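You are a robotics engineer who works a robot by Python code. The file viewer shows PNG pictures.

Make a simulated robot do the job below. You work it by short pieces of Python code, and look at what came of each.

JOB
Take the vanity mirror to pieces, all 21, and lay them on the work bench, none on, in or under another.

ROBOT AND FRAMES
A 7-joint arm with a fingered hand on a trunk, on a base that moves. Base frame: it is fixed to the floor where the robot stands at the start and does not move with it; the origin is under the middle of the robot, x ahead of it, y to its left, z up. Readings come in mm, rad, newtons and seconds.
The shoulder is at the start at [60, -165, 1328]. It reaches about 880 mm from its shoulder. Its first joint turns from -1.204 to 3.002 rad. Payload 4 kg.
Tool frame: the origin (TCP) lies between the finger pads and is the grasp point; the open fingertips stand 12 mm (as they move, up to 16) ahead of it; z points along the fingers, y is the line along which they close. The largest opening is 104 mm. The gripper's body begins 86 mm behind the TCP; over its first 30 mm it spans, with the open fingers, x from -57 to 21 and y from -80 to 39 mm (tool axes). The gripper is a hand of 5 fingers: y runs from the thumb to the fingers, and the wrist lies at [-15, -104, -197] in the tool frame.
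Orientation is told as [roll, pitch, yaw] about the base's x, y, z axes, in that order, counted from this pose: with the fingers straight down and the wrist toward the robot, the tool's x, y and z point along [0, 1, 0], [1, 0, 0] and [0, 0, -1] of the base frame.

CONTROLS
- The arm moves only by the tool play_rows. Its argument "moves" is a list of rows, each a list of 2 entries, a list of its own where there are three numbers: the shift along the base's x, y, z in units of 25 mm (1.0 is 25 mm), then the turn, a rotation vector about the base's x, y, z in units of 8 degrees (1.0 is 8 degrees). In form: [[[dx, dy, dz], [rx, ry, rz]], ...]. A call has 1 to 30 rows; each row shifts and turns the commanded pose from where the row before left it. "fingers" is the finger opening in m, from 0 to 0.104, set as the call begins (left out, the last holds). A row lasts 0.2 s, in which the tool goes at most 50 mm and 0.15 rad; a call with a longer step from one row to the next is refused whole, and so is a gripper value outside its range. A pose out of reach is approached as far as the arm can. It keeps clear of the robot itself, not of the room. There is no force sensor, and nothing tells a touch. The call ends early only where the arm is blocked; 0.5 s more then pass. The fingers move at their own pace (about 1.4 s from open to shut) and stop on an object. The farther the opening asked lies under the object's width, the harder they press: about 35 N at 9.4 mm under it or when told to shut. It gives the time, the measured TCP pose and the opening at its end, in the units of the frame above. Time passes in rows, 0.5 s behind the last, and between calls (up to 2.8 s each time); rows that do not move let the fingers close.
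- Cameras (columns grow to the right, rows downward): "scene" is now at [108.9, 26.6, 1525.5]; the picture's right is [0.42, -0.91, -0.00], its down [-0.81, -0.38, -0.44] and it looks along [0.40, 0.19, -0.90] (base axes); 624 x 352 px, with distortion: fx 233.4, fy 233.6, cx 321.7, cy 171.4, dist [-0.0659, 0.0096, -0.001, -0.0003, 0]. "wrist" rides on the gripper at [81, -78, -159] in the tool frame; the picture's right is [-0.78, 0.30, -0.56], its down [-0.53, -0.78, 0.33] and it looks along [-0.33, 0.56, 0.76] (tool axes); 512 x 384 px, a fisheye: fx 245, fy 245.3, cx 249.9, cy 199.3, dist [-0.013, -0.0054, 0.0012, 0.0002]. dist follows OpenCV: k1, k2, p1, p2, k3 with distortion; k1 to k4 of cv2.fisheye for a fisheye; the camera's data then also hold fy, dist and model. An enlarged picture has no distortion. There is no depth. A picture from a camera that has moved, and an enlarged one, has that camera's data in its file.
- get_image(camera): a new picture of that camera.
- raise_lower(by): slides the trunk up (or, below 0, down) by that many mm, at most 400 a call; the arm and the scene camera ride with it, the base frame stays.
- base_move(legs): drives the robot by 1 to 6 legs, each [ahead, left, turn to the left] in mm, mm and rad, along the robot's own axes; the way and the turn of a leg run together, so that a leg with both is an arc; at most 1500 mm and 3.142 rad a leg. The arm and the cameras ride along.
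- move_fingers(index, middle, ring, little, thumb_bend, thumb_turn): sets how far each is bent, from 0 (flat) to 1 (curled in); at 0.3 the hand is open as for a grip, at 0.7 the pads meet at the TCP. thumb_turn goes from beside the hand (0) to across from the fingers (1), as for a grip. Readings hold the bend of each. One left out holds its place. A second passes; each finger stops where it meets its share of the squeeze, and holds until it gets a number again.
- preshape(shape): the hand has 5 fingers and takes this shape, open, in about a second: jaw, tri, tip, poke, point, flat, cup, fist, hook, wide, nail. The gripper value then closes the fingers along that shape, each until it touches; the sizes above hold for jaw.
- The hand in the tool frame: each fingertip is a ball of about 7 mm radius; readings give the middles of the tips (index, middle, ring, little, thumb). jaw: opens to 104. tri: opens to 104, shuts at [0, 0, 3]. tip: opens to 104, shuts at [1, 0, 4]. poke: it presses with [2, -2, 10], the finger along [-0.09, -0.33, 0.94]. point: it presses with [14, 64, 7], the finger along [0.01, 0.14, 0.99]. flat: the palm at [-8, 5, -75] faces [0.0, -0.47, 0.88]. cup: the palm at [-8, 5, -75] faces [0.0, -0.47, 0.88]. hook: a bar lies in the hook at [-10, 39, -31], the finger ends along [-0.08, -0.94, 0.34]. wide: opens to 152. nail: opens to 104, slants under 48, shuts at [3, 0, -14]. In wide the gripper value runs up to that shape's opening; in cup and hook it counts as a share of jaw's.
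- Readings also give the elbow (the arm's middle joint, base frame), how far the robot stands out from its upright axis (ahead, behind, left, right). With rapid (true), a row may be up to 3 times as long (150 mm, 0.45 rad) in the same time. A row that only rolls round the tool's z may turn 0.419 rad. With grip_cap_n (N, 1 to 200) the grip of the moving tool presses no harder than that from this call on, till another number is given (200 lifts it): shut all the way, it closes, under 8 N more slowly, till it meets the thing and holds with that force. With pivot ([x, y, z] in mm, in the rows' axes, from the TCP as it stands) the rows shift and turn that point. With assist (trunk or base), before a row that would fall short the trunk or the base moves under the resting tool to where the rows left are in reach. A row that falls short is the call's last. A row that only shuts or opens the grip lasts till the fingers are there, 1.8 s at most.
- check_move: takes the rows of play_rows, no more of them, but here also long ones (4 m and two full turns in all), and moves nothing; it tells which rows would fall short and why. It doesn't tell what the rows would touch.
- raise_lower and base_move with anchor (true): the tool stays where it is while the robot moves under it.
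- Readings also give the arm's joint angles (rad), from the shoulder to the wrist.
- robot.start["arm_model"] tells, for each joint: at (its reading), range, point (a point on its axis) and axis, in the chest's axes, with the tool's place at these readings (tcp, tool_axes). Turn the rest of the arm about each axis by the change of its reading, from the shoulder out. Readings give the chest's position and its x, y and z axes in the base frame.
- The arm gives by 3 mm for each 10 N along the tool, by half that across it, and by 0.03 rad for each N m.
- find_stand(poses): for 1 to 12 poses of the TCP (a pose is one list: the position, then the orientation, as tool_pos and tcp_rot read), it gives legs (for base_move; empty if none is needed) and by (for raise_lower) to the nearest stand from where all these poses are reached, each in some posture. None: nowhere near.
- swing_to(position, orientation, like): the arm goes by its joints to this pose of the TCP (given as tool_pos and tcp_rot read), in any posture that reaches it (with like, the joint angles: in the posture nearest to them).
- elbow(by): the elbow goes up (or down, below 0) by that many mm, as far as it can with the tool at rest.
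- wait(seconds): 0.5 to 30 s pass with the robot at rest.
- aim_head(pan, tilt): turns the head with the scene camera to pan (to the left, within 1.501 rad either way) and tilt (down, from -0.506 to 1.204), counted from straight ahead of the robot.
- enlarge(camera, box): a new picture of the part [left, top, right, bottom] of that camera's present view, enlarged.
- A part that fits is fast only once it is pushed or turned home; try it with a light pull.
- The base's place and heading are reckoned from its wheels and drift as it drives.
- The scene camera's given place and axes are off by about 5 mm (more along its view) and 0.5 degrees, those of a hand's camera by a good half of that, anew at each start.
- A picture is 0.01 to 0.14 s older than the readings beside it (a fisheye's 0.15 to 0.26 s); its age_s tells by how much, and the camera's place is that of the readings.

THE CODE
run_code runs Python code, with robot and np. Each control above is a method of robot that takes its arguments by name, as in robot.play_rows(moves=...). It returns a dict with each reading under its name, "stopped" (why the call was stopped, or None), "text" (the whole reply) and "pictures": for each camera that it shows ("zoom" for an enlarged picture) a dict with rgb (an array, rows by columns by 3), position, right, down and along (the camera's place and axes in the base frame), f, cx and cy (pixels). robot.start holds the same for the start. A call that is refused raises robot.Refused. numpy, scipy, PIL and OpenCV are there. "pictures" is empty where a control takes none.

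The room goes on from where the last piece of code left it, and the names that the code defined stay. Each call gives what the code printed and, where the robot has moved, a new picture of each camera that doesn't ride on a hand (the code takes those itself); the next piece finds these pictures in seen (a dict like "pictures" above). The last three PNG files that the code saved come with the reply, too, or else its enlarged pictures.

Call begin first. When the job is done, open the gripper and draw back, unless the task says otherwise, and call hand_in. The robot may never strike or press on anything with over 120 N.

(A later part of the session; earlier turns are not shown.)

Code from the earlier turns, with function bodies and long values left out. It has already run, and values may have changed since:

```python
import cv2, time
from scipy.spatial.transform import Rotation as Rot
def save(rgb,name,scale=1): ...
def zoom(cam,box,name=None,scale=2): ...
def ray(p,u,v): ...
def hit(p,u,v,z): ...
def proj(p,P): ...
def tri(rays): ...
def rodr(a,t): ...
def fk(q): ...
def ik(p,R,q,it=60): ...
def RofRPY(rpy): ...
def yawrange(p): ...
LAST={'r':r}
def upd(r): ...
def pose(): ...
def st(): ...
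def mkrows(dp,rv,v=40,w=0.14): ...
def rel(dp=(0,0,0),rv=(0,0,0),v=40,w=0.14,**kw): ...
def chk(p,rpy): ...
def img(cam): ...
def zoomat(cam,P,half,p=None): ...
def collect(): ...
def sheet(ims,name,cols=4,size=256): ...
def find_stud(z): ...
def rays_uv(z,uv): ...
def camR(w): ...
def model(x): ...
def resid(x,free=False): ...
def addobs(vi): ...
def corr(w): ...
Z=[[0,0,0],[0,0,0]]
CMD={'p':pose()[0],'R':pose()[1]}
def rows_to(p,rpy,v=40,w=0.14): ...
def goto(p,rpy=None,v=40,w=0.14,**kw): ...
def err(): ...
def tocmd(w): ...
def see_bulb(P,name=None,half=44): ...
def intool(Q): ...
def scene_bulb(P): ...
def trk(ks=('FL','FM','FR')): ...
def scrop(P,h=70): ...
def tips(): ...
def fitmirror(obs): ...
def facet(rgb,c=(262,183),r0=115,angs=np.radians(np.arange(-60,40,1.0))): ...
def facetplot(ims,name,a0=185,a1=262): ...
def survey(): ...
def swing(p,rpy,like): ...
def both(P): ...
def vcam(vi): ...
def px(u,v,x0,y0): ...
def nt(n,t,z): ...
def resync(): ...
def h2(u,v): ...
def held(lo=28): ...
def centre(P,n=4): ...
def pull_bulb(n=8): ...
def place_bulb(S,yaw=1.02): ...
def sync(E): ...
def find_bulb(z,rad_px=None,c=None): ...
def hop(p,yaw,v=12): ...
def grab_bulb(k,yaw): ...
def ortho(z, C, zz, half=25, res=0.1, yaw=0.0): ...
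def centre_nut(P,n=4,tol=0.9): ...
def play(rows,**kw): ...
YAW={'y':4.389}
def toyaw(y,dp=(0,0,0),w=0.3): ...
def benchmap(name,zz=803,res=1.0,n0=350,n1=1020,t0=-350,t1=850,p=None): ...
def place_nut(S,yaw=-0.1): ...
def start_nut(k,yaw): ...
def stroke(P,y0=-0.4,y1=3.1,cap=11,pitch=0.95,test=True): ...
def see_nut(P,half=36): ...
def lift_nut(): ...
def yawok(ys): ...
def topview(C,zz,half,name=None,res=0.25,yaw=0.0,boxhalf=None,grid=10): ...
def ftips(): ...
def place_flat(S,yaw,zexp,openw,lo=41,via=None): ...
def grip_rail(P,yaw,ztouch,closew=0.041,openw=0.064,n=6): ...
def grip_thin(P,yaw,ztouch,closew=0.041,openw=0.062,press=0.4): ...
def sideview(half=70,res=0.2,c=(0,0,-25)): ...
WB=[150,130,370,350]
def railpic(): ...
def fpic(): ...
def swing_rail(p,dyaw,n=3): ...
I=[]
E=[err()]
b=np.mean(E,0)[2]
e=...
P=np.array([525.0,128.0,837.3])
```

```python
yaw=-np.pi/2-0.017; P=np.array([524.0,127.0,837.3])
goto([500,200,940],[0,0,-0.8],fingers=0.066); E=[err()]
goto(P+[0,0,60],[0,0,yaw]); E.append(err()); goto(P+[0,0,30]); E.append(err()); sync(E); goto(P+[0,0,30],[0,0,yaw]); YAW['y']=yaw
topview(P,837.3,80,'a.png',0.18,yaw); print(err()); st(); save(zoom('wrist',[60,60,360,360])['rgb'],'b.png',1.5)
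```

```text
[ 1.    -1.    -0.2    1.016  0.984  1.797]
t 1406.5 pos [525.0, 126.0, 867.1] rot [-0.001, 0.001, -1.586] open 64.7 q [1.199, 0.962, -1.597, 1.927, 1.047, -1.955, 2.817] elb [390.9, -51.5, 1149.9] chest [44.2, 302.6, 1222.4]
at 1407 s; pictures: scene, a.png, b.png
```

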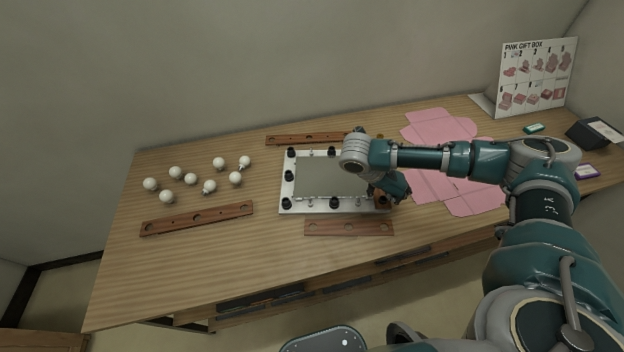

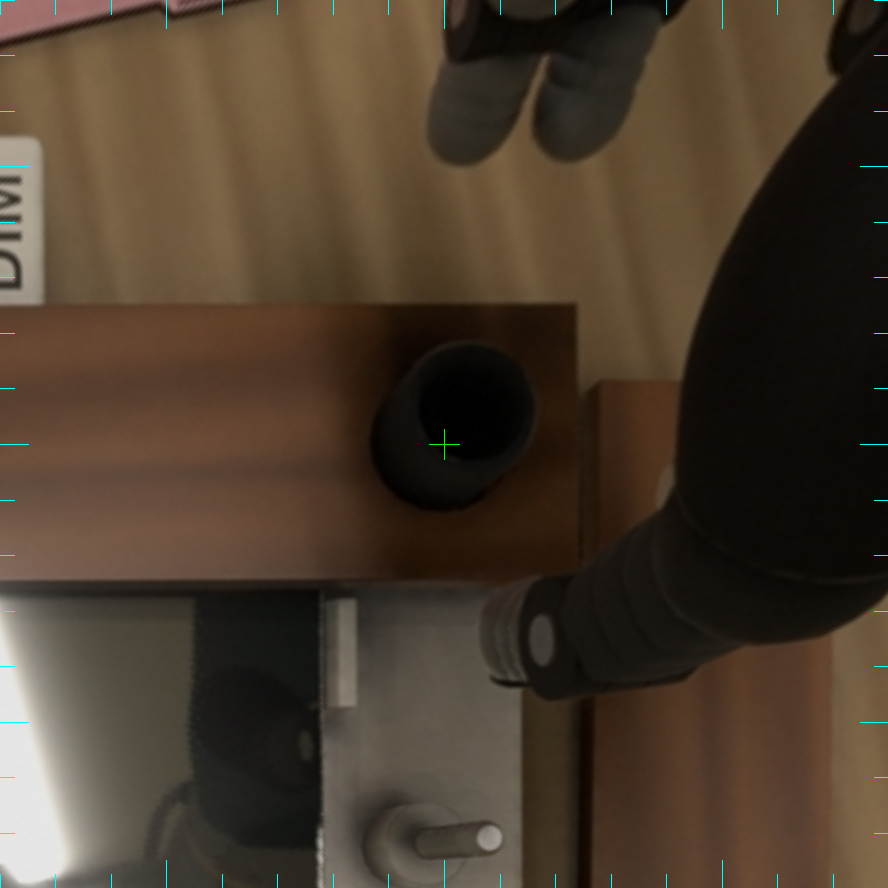

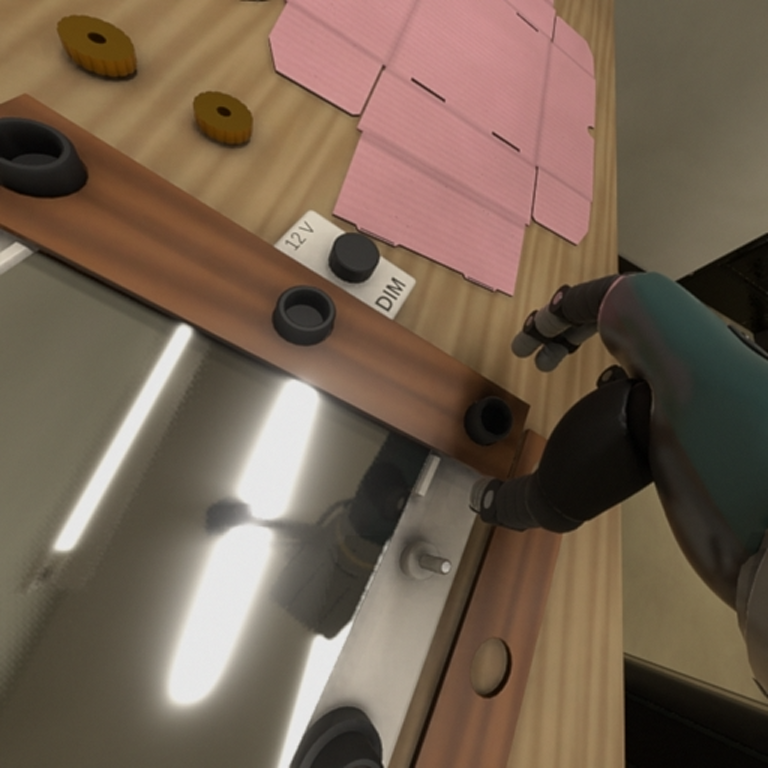

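```python
P=np.array([525.5,126.6,837.3]); Rr=Rot.from_rotvec([0,-0.25,0]).as_matrix()@CMD['R']; print(chk(P+[-20,0,25],Rr).split('\n')[0])
play([Z],fingers=0.062); goto(P+[0,0,6],v=6); e0=err(); goto(P+[0,0,-3],v=3); print(err(),e0); goto(P+[0,0,-7],v=2); print(err())
WB2=[60,60,360,360]; I=[zoom('wrist',WB)['rgb']]
play([Z]*7,fingers=0.034,grip_cap_n=22); print(tips(),err()); I.append(zoom('wrist',WB)['rgb']); I.append(zoom('wrist',WB2)['rgb'])
for i in range(3):
    rel([0,0,3],rv=[0,-0.03,0],v=1.5); print(tips(),err()); I.append(zoom('wrist',WB2)['rgb'])
    if err()[2]<-4: break
sheet(I,'a.png',3,512)
```

```text
every row is in reach
[-0.7   -0.    -0.5    1.016  0.984  1.797] [-0.9    0.5    0.4    1.016  0.984  1.797]
[ 0.3   -1.2   -0.8    1.016  0.984  1.797]
(35.3, [8.8, 23.4, 3.0], [-9.1, 21.1, 3.0], [-0.5, -26.3, 3.6]) [-0.1    2.6    0.4    3.015  0.955  3.798]
(34.5, [8.8, 23.4, 3.0], [-8.9, 19.9, 2.9], [-0.5, -26.3, 3.6]) [-0.1    0.2   -1.1    1.442 -3.028  1.785]
(36.6, [7.9, 23.9, 3.4], [-8.7, 23.3, 3.5], [0.0, -27.4, 2.9]) [ 0.3    0.8   -0.1    0.92  -4.023  3.76 ]
(34.0, [8.6, 24.0, 3.6], [-9.1, 21.1, 3.4], [-0.5, -25.7, 2.3]) [-0.     2.3   -0.3    1.437 -2.038 -1.277]
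at 1416 s; pictures: scene, a.png
```

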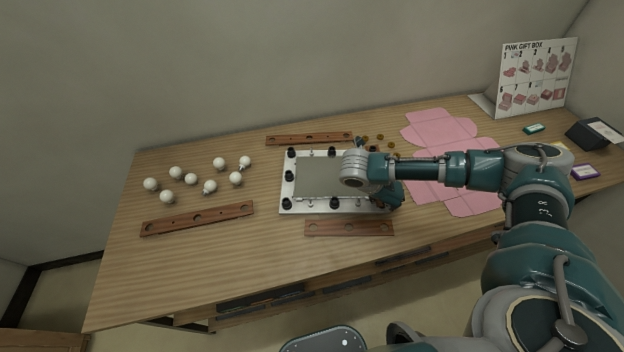

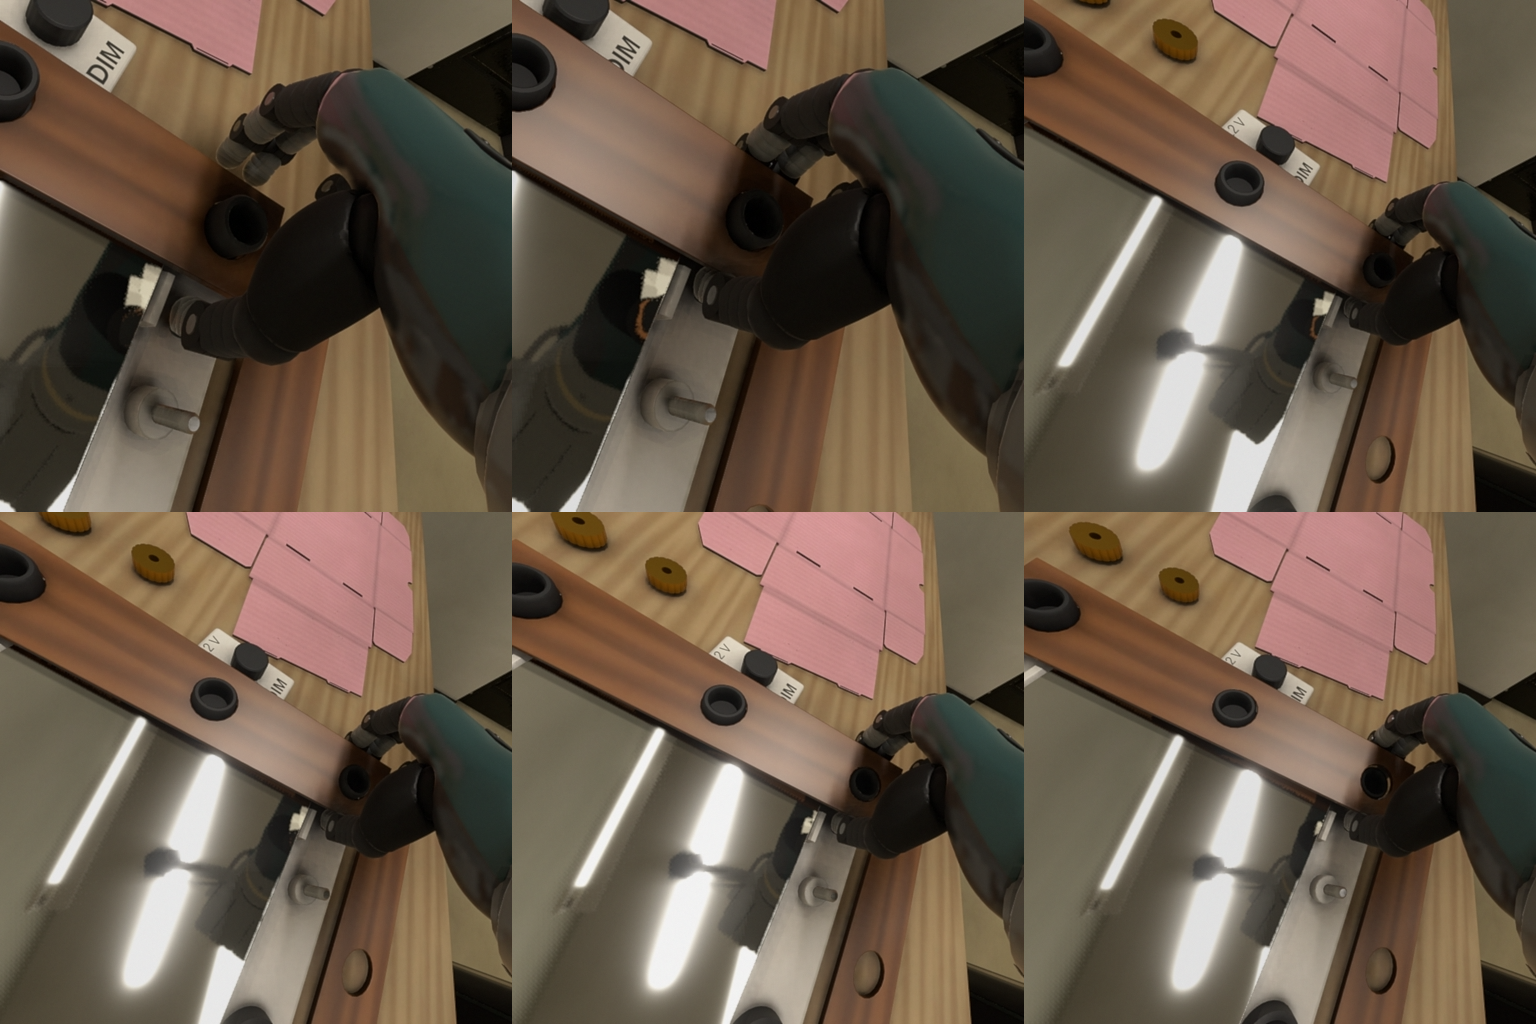

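```python
rel([0,0,3],v=1.5); play([Z]*5,fingers=0.026,grip_cap_n=22); print(tips(),err()); I=[zoom('wrist',WB)['rgb'],zoom('wrist',WB2)['rgb']]
for i in range(2):
    rel([0,0,1],rv=[0,-0.04,0],v=1.5,w=0.02); print(tips(),err()); I.append(zoom('wrist',WB2)['rgb'])
sheet(I,'a.png',2,600); zoom('scene',[325,130,429,230],'b.png');
```

```text
(29.4, [9.1, 21.7, 2.8], [-8.9, 15.6, 2.6], [-0.4, -23.6, 3.2]) [-0.5    1.4   -0.7    3.434 -2.077 -3.279]
(30.7, [9.1, 21.7, 2.8], [-8.8, 15.8, 0.9], [0.2, -23.5, 3.0]) [ 1.     1.8   -0.8    0.76  -2.033 -2.352]
(30.8, [9.1, 21.7, 2.8], [-10.0, 16.9, 0.3], [0.4, -23.8, 3.1]) [-0.3    1.7   -0.6    2.197  3.936 -3.433]
at 1420 s; pictures: scene, a.png, b.png
```

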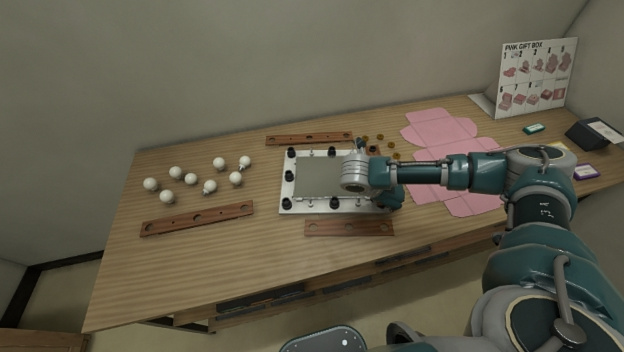

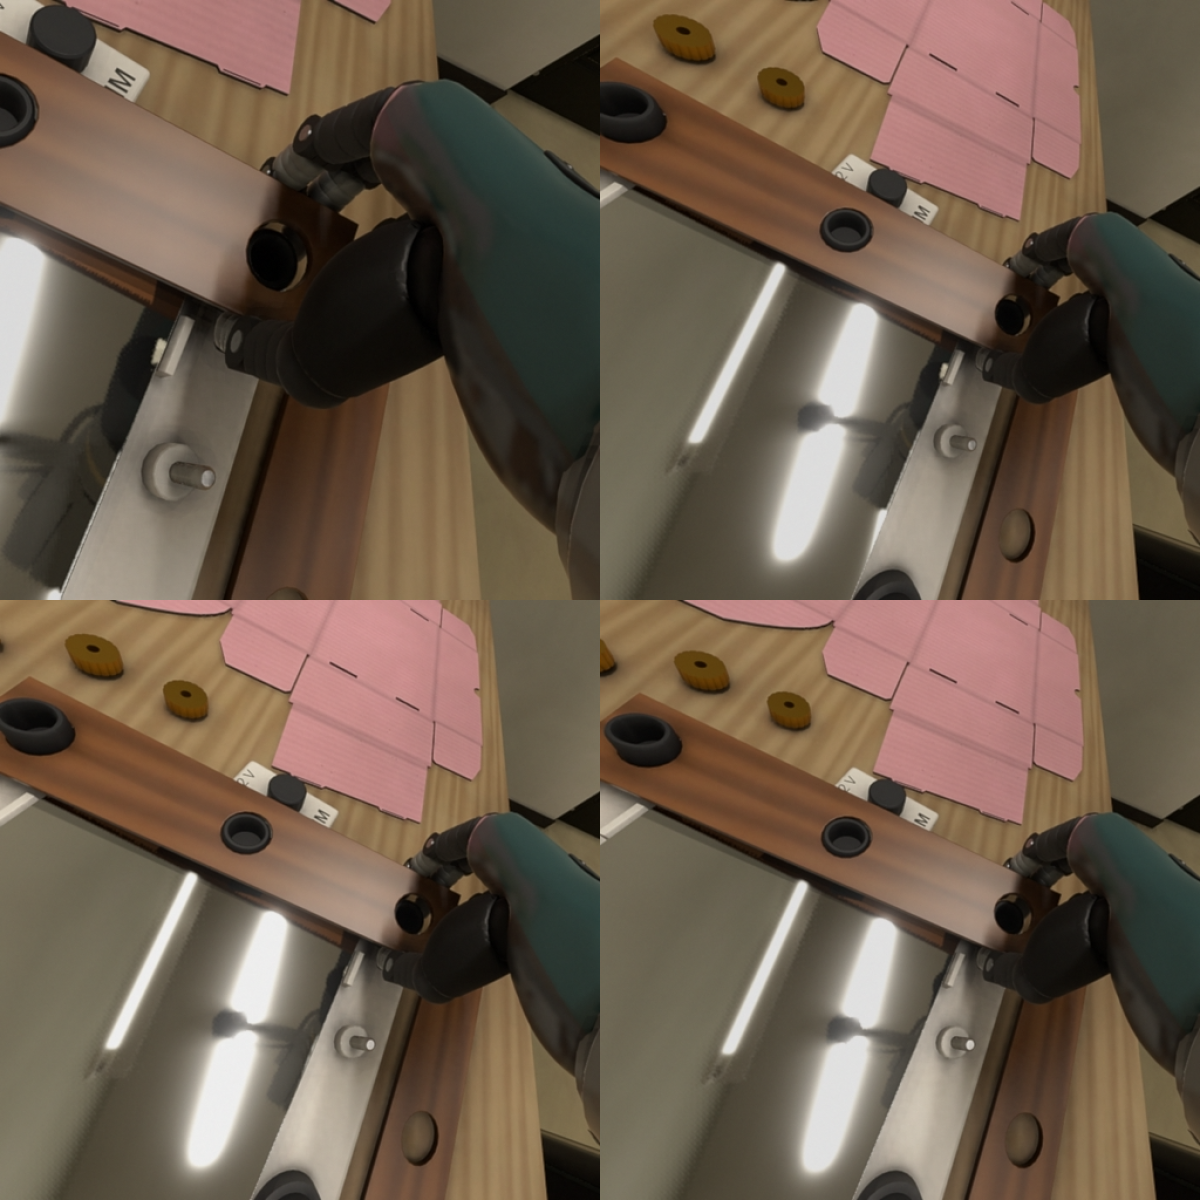

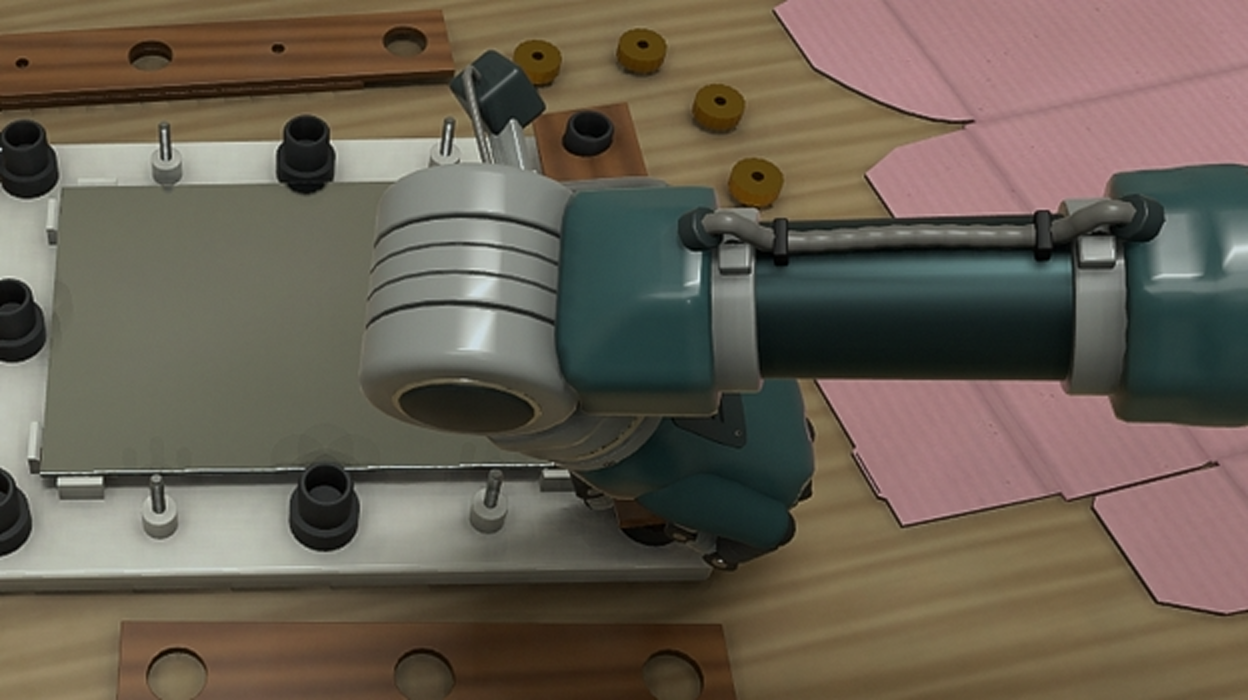

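```python
import inspect
print(st())
print(CMD)
```

```text
t 1420.1 pos [525.2, 128.3, 843.7] rot [0.166, 0.005, -1.591] open 30.8 q [1.134, 0.967, -1.641, 1.981, 0.873, -1.885, 2.965] elb [382.8, -56.9, 1133.3] chest [43.3, 303.0, 1223.5]
None
{'p': array([525.5, 126.6, 844.3]), 'R': array([[ 0.985, -0.017,  0.169],
       [-0.017, -1.   , -0.   ],
       [ 0.169, -0.003, -0.986]])}
at 1420 s; pictures: none, as the robot has not moved
```

```python
s=img('scene'); save(s['rgb'],'a.png',2)
z=zoomat('scene',[620,130,840],60); save(z['rgb'],'b.png',2 if z['rgb'].shape[1]<700 else 1)
w=img('wrist'); save(w['rgb'],'c.png',2)
print(ftips())
```

```text
(30.8, [9.1, 21.7, 2.8], [-10.0, 16.9, 0.3], [-24.8, -4.0, -65.1], [0.4, -23.8, 3.1])
at 1420 s; pictures: a.png, b.png, c.png
```

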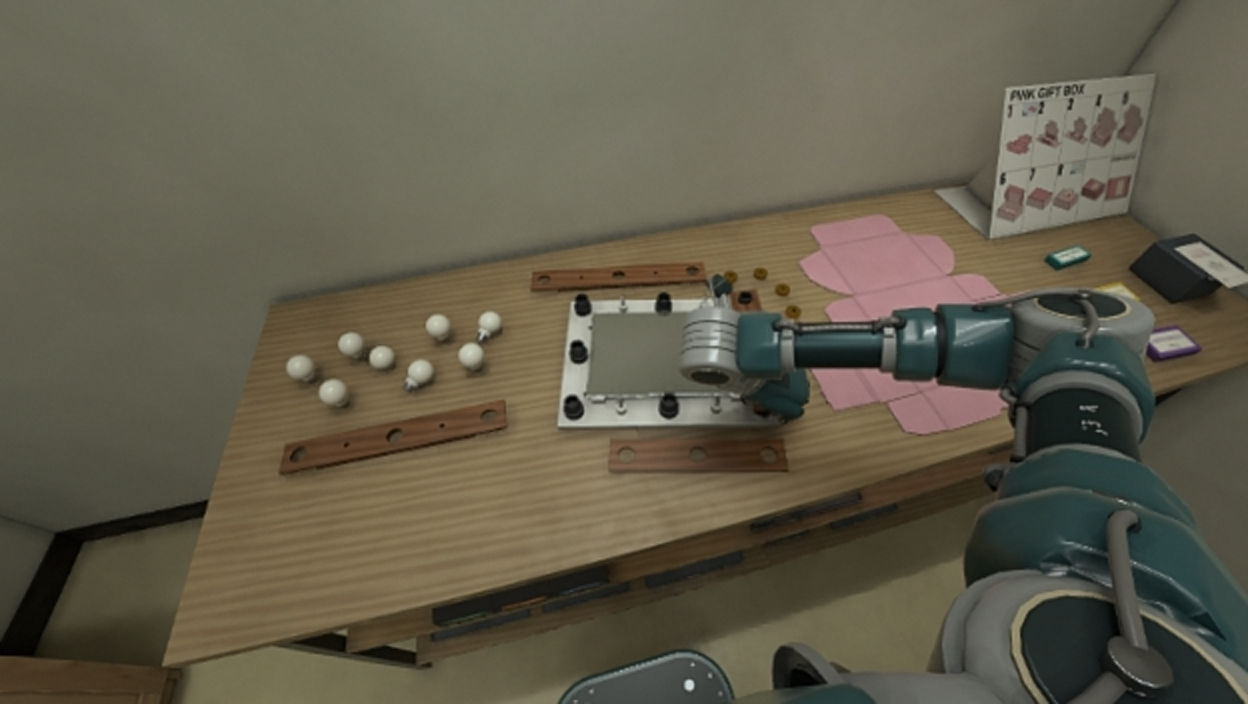

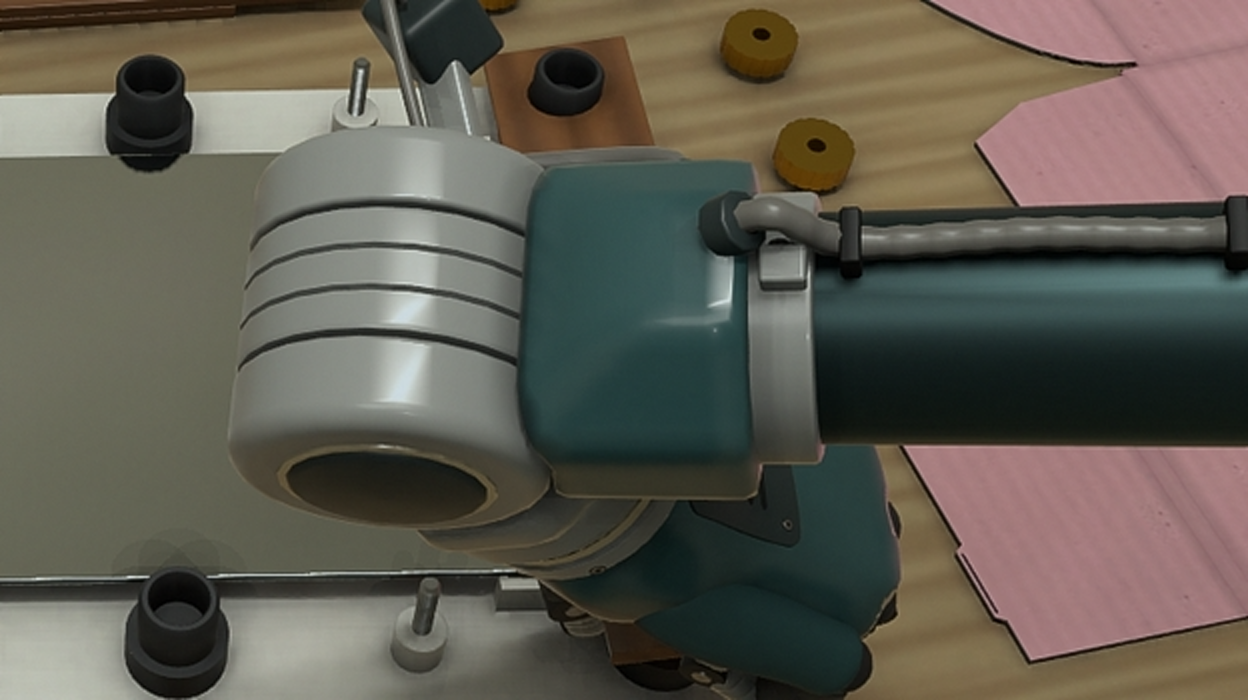

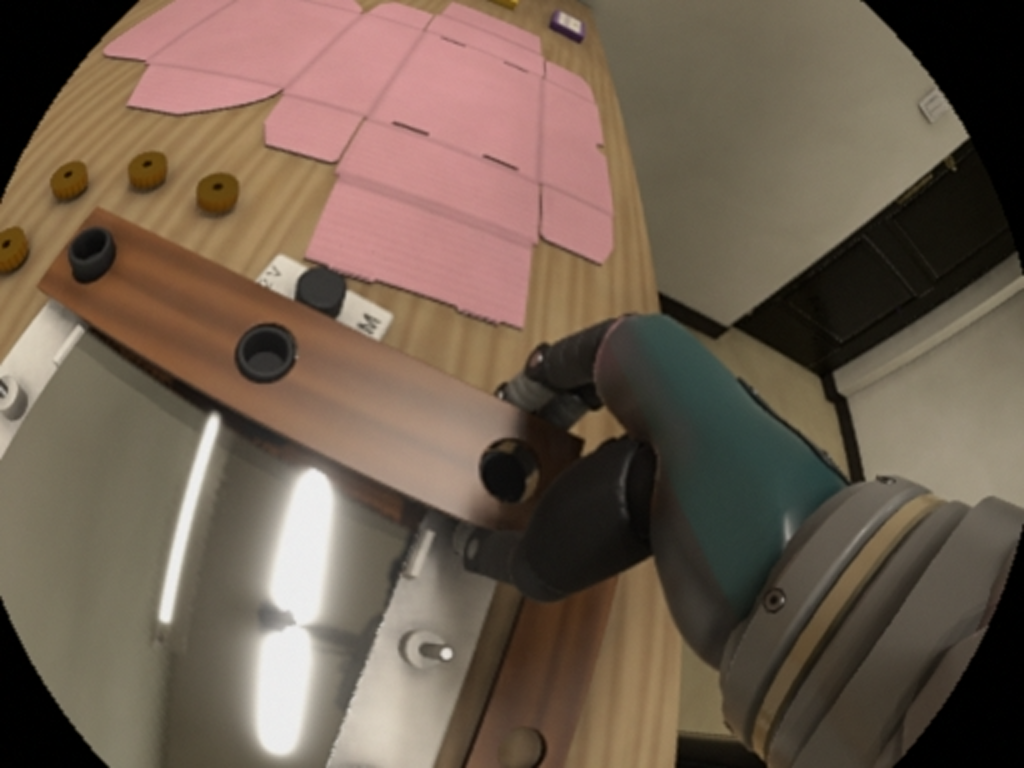

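```python
def wz(box=[10,70,330,330]): return zoom('wrist',box)['rgb']
I=[wz()]
rel([0,0,5],rv=[0,0.17,0],v=3,w=0.04); print(st(),ftips(),err()); I.append(wz())
play([Z]*3,fingers=0.036,grip_cap_n=10); print(ftips(),err()); I.append(wz())
rel([0,0,6],v=2); print(ftips(),err(),CMD); I.append(wz())
sheet(I,'a.png',2,640)
```

```text
t 1421.6 pos [524.3, 127.8, 847.2] rot [0.002, 0.004, -1.594] open 29.9 q [1.159, 0.946, -1.604, 1.894, 1.018, -1.918, 2.824] elb [388.9, -48.8, 1134.9] chest [43.3, 303.2, 1223.5]
None (29.9, [8.3, 22.6, 3.5], [-7.9, 15.1, 2.5], [-24.8, -4.0, -65.1], [0.4, -23.8, 3.1]) [-1.2    1.2   -2.1    3.959 -2.08  -6.208]
(36.6, [9.1, 25.0, 2.8], [-8.6, 17.6, 2.0], [-24.8, -4.0, -65.1], [-0.4, -27.6, 3.0]) [-0.7    0.5   -0.5    1.921 -4.038 -5.208]
(36.6, [7.8, 26.5, 3.6], [-8.7, 19.9, 2.7], [-24.8, -7.0, -60.2], [0.2, -26.0, 2.8]) [-0.8   -0.1    0.1    1.944 -3.037 -3.207] {'p': array([525.5, 126.6, 855.3]), 'R': array([[ 1.   , -0.017, -0.   ],
       [-0.017, -1.   , -0.   ],
       [-0.   , -0.   , -1.   ]])}
at 1424 s; pictures: scene, a.png
```

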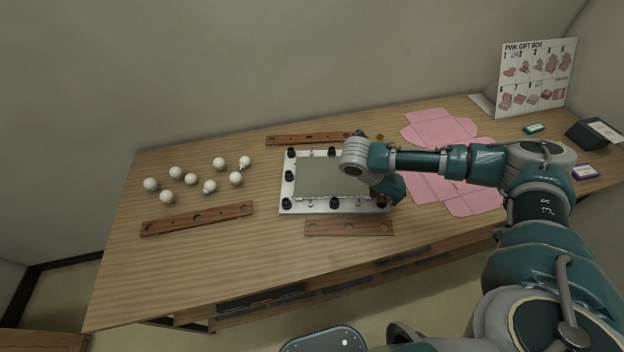

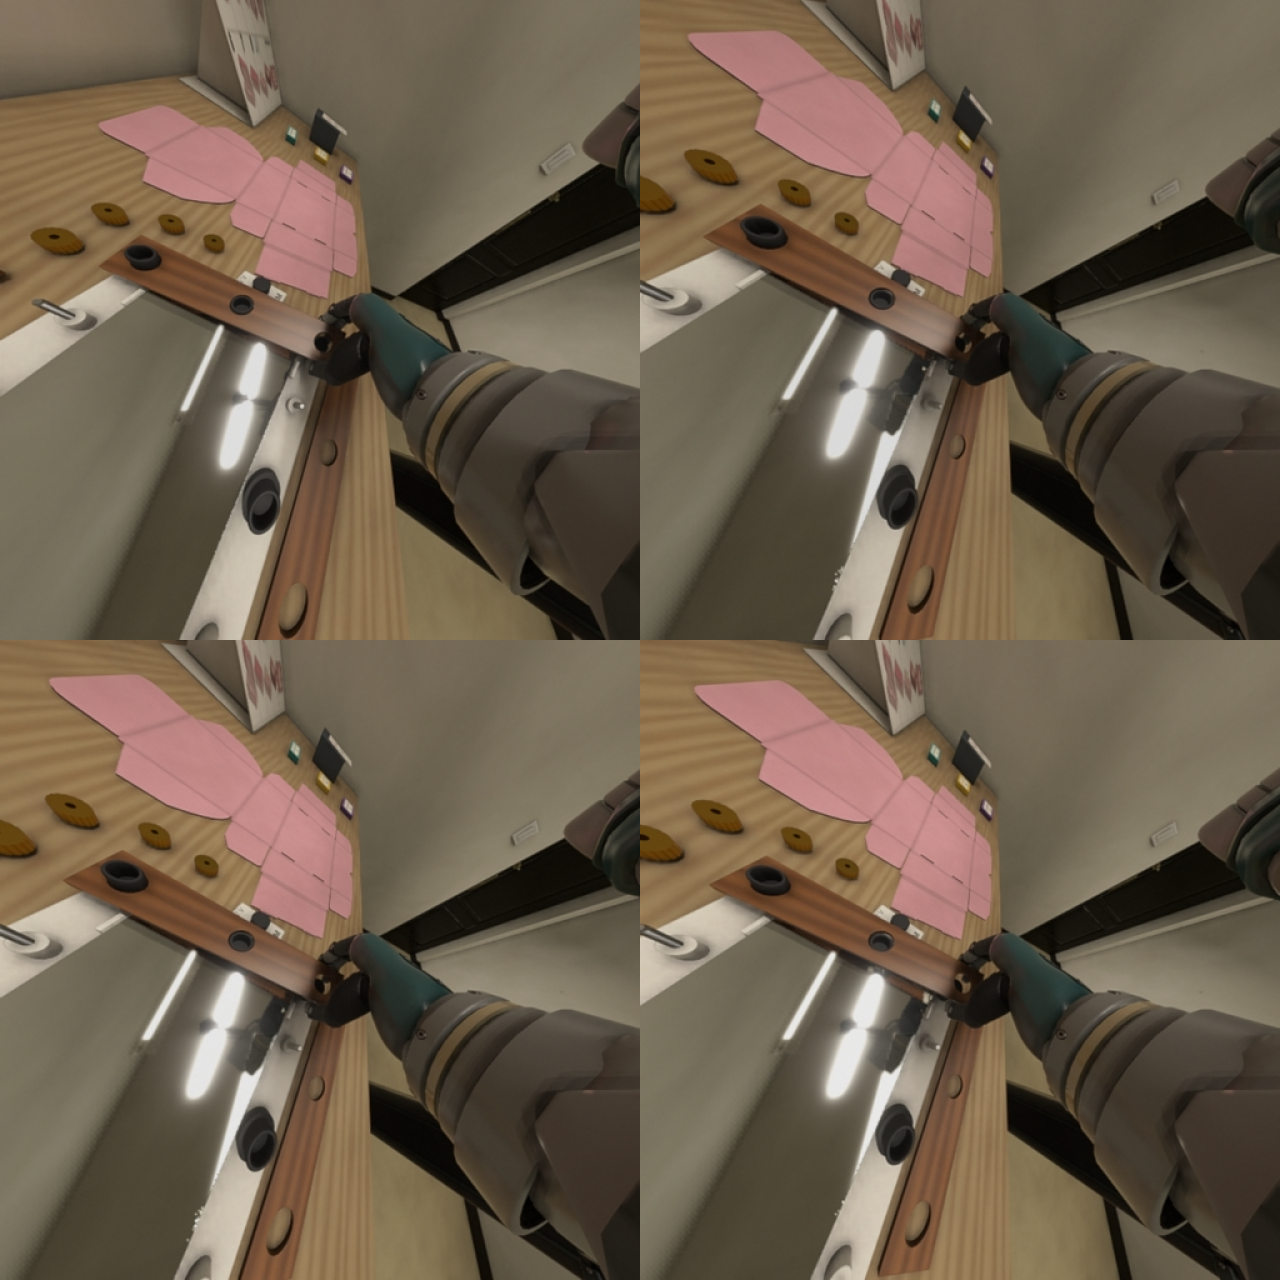

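```python
a=zoom('wrist',[200,160,320,280]); b=zoom('wrist',[90,130,190,230]); c=zoom('wrist',[20,90,120,190])
def mark(z,Ps,col=(255,0,0)):
    o=z['rgb'].copy(); zz=corr(z)
    for P in Ps:
        u,v=proj(zz,P)[0]; cv2.circle(o,(int(u),int(v)),2,col,-1)
    return o
ring=lambda C,r,n=16:[np.array(C)+[r*np.cos(t),r*np.sin(t),0] for t in np.linspace(0,2*np.pi,n,endpoint=False)]
sheet([np.clip(a['rgb']*1.6,0,255).astype(np.uint8),mark(b,ring([630,126.5,852],12)),mark(c,ring([734,124.7,852],12)),cv2.resize(scrop([734,125,845],70),(512,512))],'a.png',2,600)
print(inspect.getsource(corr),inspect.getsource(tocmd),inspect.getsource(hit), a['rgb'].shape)
print([ (j['range']) for j in robot.start['arm_model']['joints']] if 'joints' in robot.start['arm_model'] else robot.start['arm_model'])
```

```text
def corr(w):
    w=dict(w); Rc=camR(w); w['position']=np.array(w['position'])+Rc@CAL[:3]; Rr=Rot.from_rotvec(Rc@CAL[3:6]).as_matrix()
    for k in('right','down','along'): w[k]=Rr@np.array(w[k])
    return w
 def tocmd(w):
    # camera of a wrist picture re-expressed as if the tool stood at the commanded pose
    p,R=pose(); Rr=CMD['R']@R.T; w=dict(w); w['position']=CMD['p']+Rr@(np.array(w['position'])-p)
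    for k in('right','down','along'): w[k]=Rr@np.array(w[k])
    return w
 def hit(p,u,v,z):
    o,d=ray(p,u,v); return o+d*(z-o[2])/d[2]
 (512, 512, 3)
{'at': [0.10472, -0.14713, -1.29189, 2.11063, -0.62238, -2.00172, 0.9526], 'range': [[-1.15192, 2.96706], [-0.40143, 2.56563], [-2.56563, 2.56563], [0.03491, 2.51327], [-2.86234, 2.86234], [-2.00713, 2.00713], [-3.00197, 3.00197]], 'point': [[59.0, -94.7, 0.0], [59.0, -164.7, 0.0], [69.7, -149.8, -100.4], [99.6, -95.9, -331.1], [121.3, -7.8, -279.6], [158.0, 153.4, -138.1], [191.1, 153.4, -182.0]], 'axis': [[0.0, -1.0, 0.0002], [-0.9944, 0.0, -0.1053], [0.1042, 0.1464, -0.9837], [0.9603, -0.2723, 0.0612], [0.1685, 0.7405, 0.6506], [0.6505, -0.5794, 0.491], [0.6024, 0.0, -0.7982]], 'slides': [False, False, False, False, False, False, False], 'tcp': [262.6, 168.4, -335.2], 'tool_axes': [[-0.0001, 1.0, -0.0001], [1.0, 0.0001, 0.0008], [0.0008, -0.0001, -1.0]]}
at 1424 s; pictures: a.png
```

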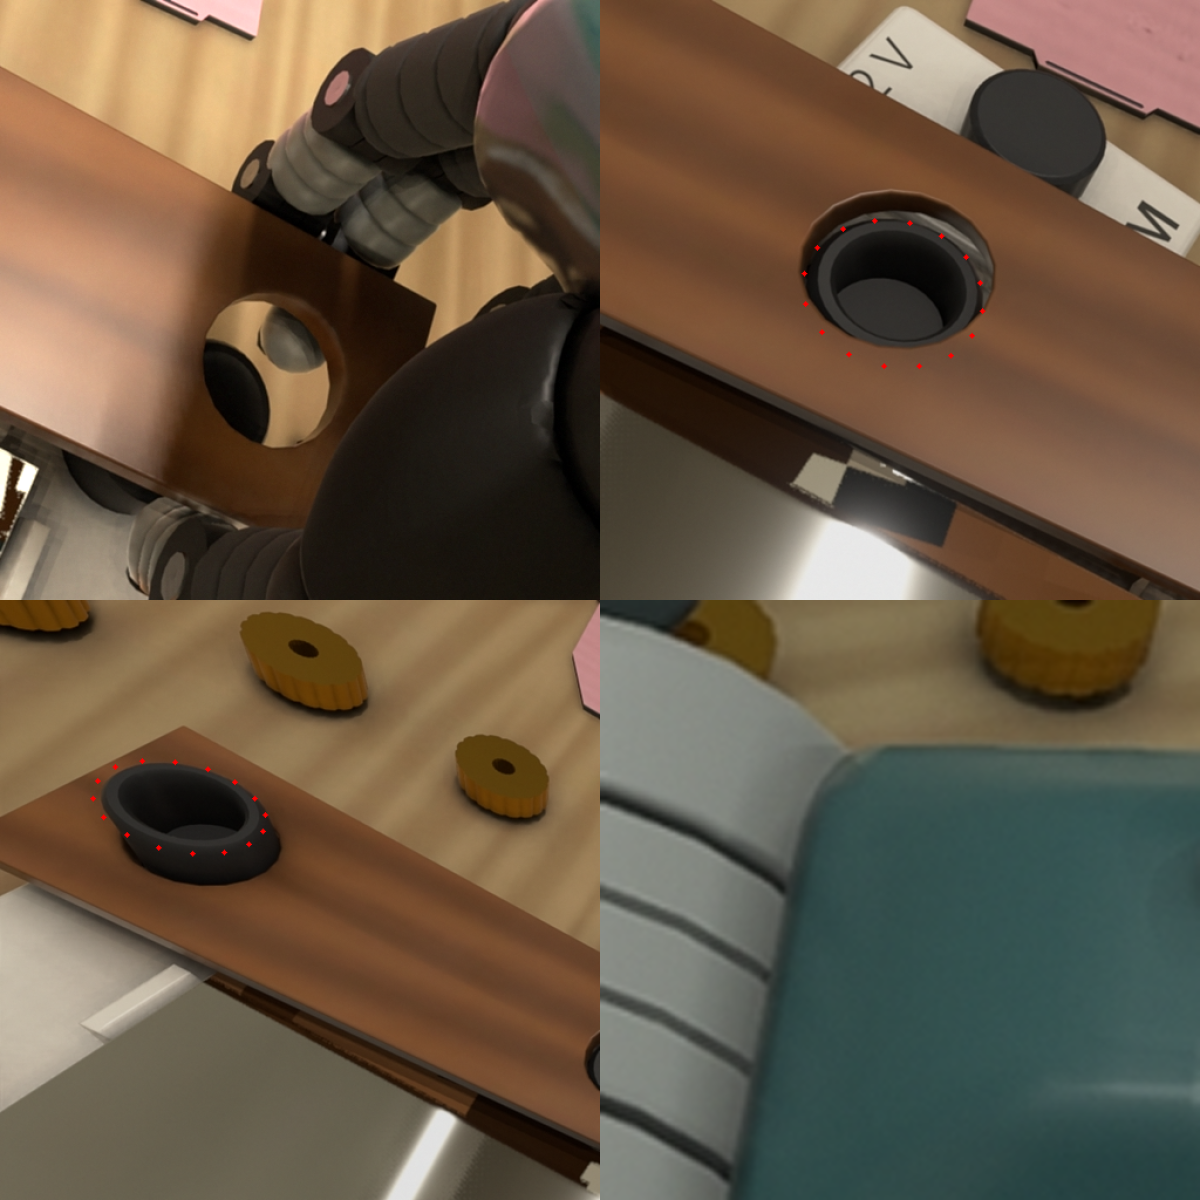

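```python
def hity(z,u,v,y):
    o,d=ray(corr(z),u,v); return o+d*(y-o[1])/d[1]
k=512/600
print(hity(a,273*k,370*k,126.7),hity(b,297*k,269*k,126.0),hity(b,298*k,288*k,126.0),hity(c,180*k,207*k,124.7),hity(c,203*k,243*k,124.7))
print('right edge',hity(a,100*k,122*k,102),hity(a,436*k,303*k,102.5),'left edge',hity(a,30*k,424*k,151),hity(a,270*k,530*k,151.5))
print(hity(b,300*k,138*k,101.7),hity(b,300*k,462*k,150.7))
```

```text
[529.919 126.7   873.221] [631.195 126.    858.054] [630.246 126.    852.639] [734.995 124.7   851.168] [734.58 124.7  840.46]
right edge [570.803 102.    868.594] [506.633 102.5   878.865] left edge [561.483 151.    868.514] [524.98  151.5   877.724]
[643.844 101.7   849.306] [615.985 150.7   857.264]
at 1424 s; pictures: none, as the robot has not moved
```

```python
def wz(box=[90,120,310,340]): return np.clip(zoom('wrist',box)['rgb']*1.3,0,255).astype(np.uint8)
I=[wz()]
play([Z]*3,fingers=0.0405); print(ftips(),err()); I.append(wz())
for i in range(2):
    rel([12,-0.2,-0.8],v=4); print(CMD['p'],ftips()[0],err()); I.append(wz())
sheet(I,'a.png',2,600)
```

```text
(38.7, [9.8, 28.4, 4.0], [-7.5, 22.0, 3.8], [-24.8, -7.0, -60.2], [0.0, -28.9, 2.7]) [ 0.3    0.1    1.6    4.94  -3.097 -5.211]
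[537.5 126.4 854.5] 38.7 [-0.8    0.5    0.4    4.94  -3.097 -5.211]
[549.5 126.2 853.7] 40.6 [ 0.3   -1.2   -1.4    1.945 -3.036 -2.207]
at 1427 s; pictures: scene, a.png
```

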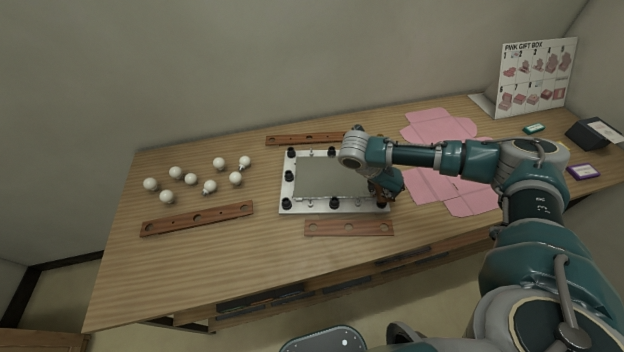

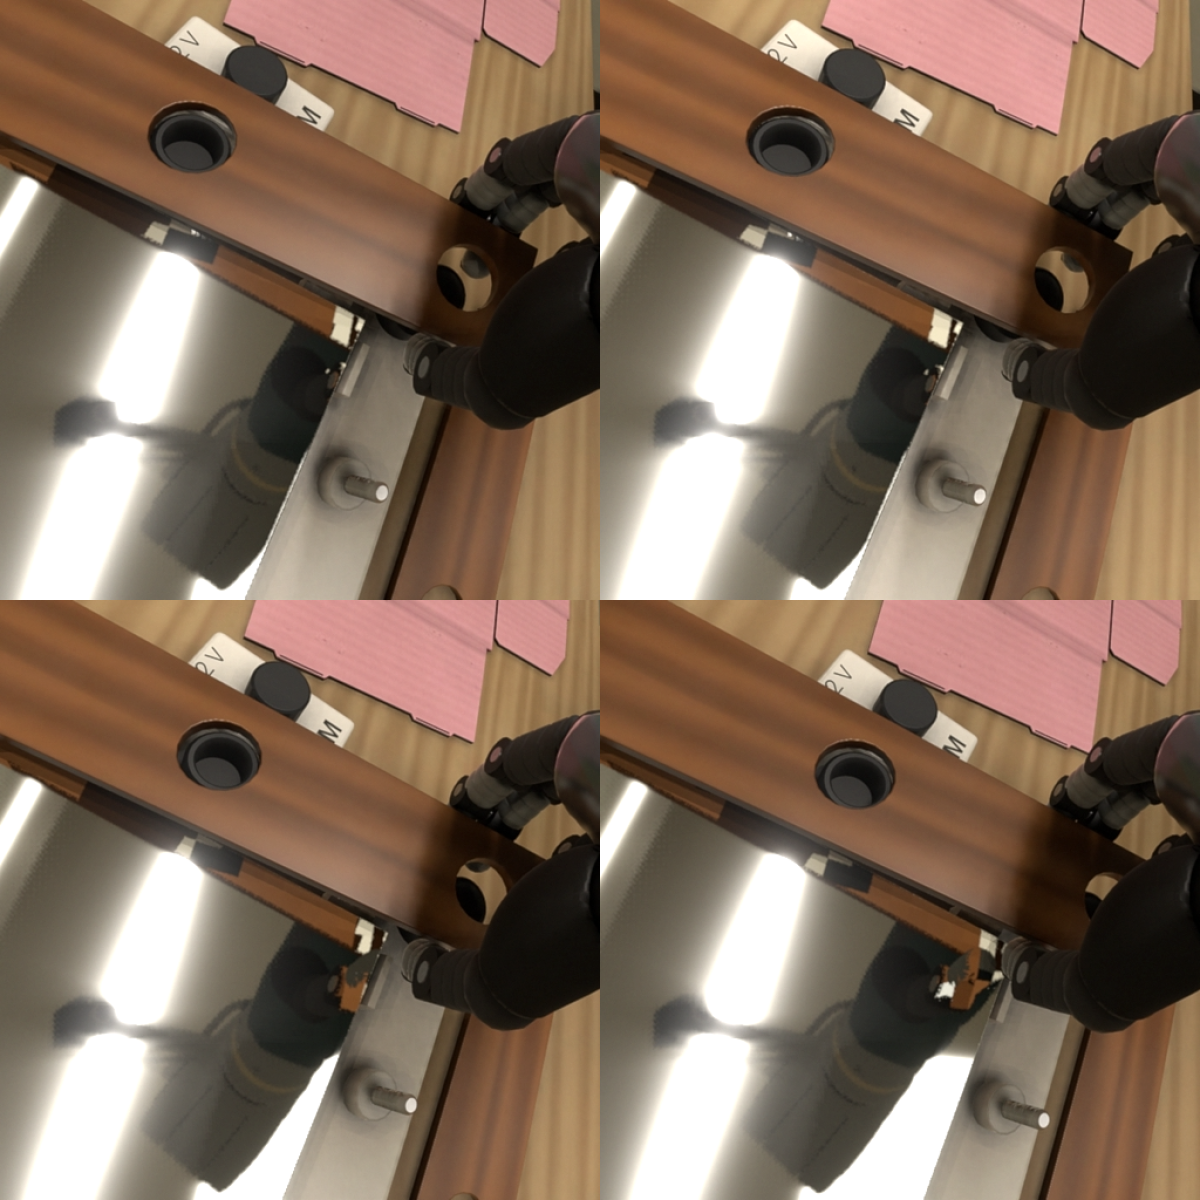

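```python
I=[]
for i in range(4):
    rel([14,-0.24,-1.5],v=4); print(CMD['p'],ftips()[0],err()); I.append(wz())
sheet(I,'a.png',2,600)
```

```text
[563.5  125.96 852.2 ] 38.9 [-0.2   -0.06  -0.5    2.942 -3.057 -4.208]
[577.5  125.72 850.7 ] 40.6 [ 1.2   -1.02  -0.5    2.942 -3.057 -4.208]
[591.5  125.48 849.2 ] 39.0 [-1.1    0.02  -0.1    2.942 -3.057 -4.208]
[605.5  125.24 847.7 ] 38.0 [-0.    -0.44  -1.     2.942 -3.057 -4.208]
at 1432 s; pictures: scene, a.png
```

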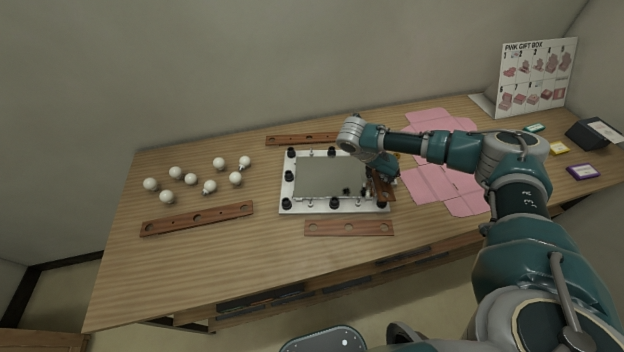

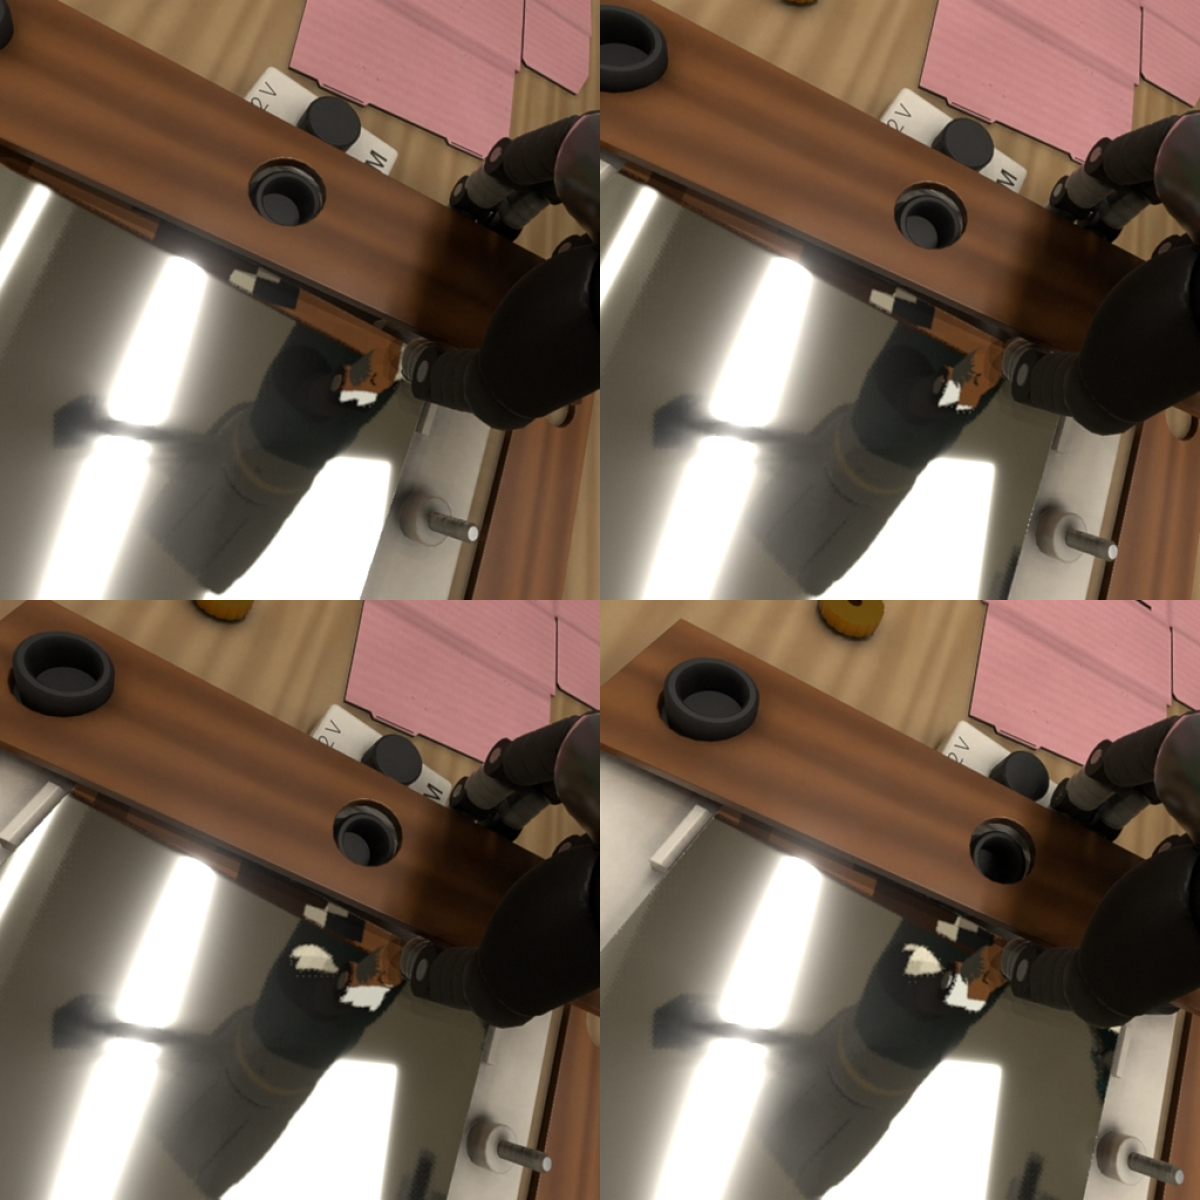

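```python
o=topview([628,90,845],845,50,None,res=0.15); o2=topview([628,125,858],858,50,None,res=0.15)
sheet([np.clip(o*1.5,0,255).astype(np.uint8),np.clip(o2*1.5,0,255).astype(np.uint8)],'a.png',2,660); print(ftips())
```

```text
(38.0, [7.4, 27.6, 3.6], [-7.5, 22.0, 3.8], [-24.8, -7.0, -60.2], [-0.1, -27.9, 3.0])
at 1432 s; pictures: a.png
```

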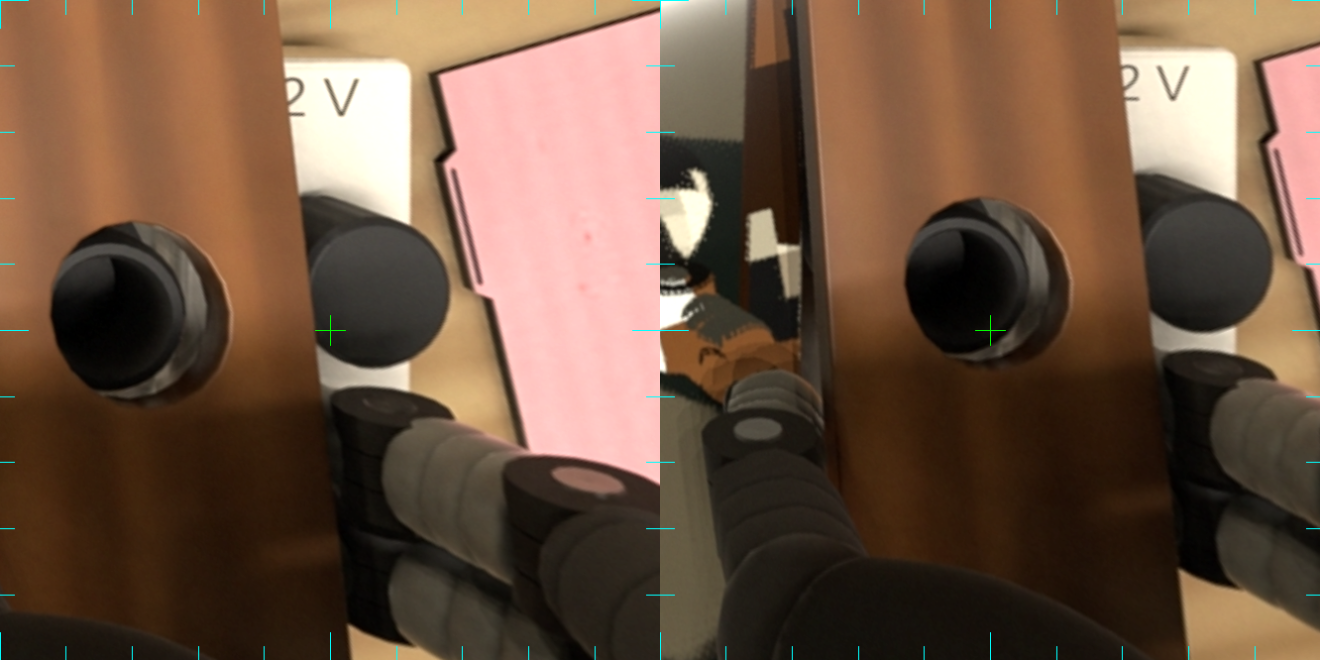

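```python
I=[]
rel([13,-0.2,1.0],v=4); print(CMD['p'],ftips(),err()); I.append(wz())
rel([12,-0.2,0.5],v=3); print(CMD['p'],ftips(),err()); I.append(wz())
play([Z]*3,fingers=0.034,grip_cap_n=8); print(ftips(),err()); I.append(wz())
rel([0,0,3],rv=[0,-0.08,0],v=1,w=0.03); print(CMD['p'],ftips(),err()); I.append(wz())
sheet(I,'a.png',2,600)
```

```text
[618.5  125.04 848.7 ] (38.2, [7.8, 28.1, 3.7], [-7.5, 22.0, 3.8], [-24.8, -7.0, -60.2], [0.0, -28.4, 2.8]) [-0.4   -1.14  -1.6    2.942 -3.057 -4.208]
[630.5  124.84 849.2 ] (38.7, [9.1, 28.1, 4.6], [-7.5, 22.0, 3.8], [-24.8, -7.0, -60.2], [-0.1, -27.7, 1.4]) [-1.4   -0.24  -0.4    2.942 -3.057 -4.208]
(32.4, [9.2, 24.8, 3.4], [-7.6, 20.2, 4.1], [-25.5, -5.2, -61.3], [0.6, -25.7, 3.0]) [-0.8   -1.34  -0.8    2.942 -3.057 -4.208]
[630.5  124.84 852.2 ] (33.0, [9.2, 24.8, 3.4], [-7.6, 20.2, 4.1], [-25.0, -8.2, -56.8], [0.3, -27.3, 2.8]) [-0.4   -1.94  -0.4   -2.433 -3.967 -3.259]
at 1437 s; pictures: scene, a.png
```

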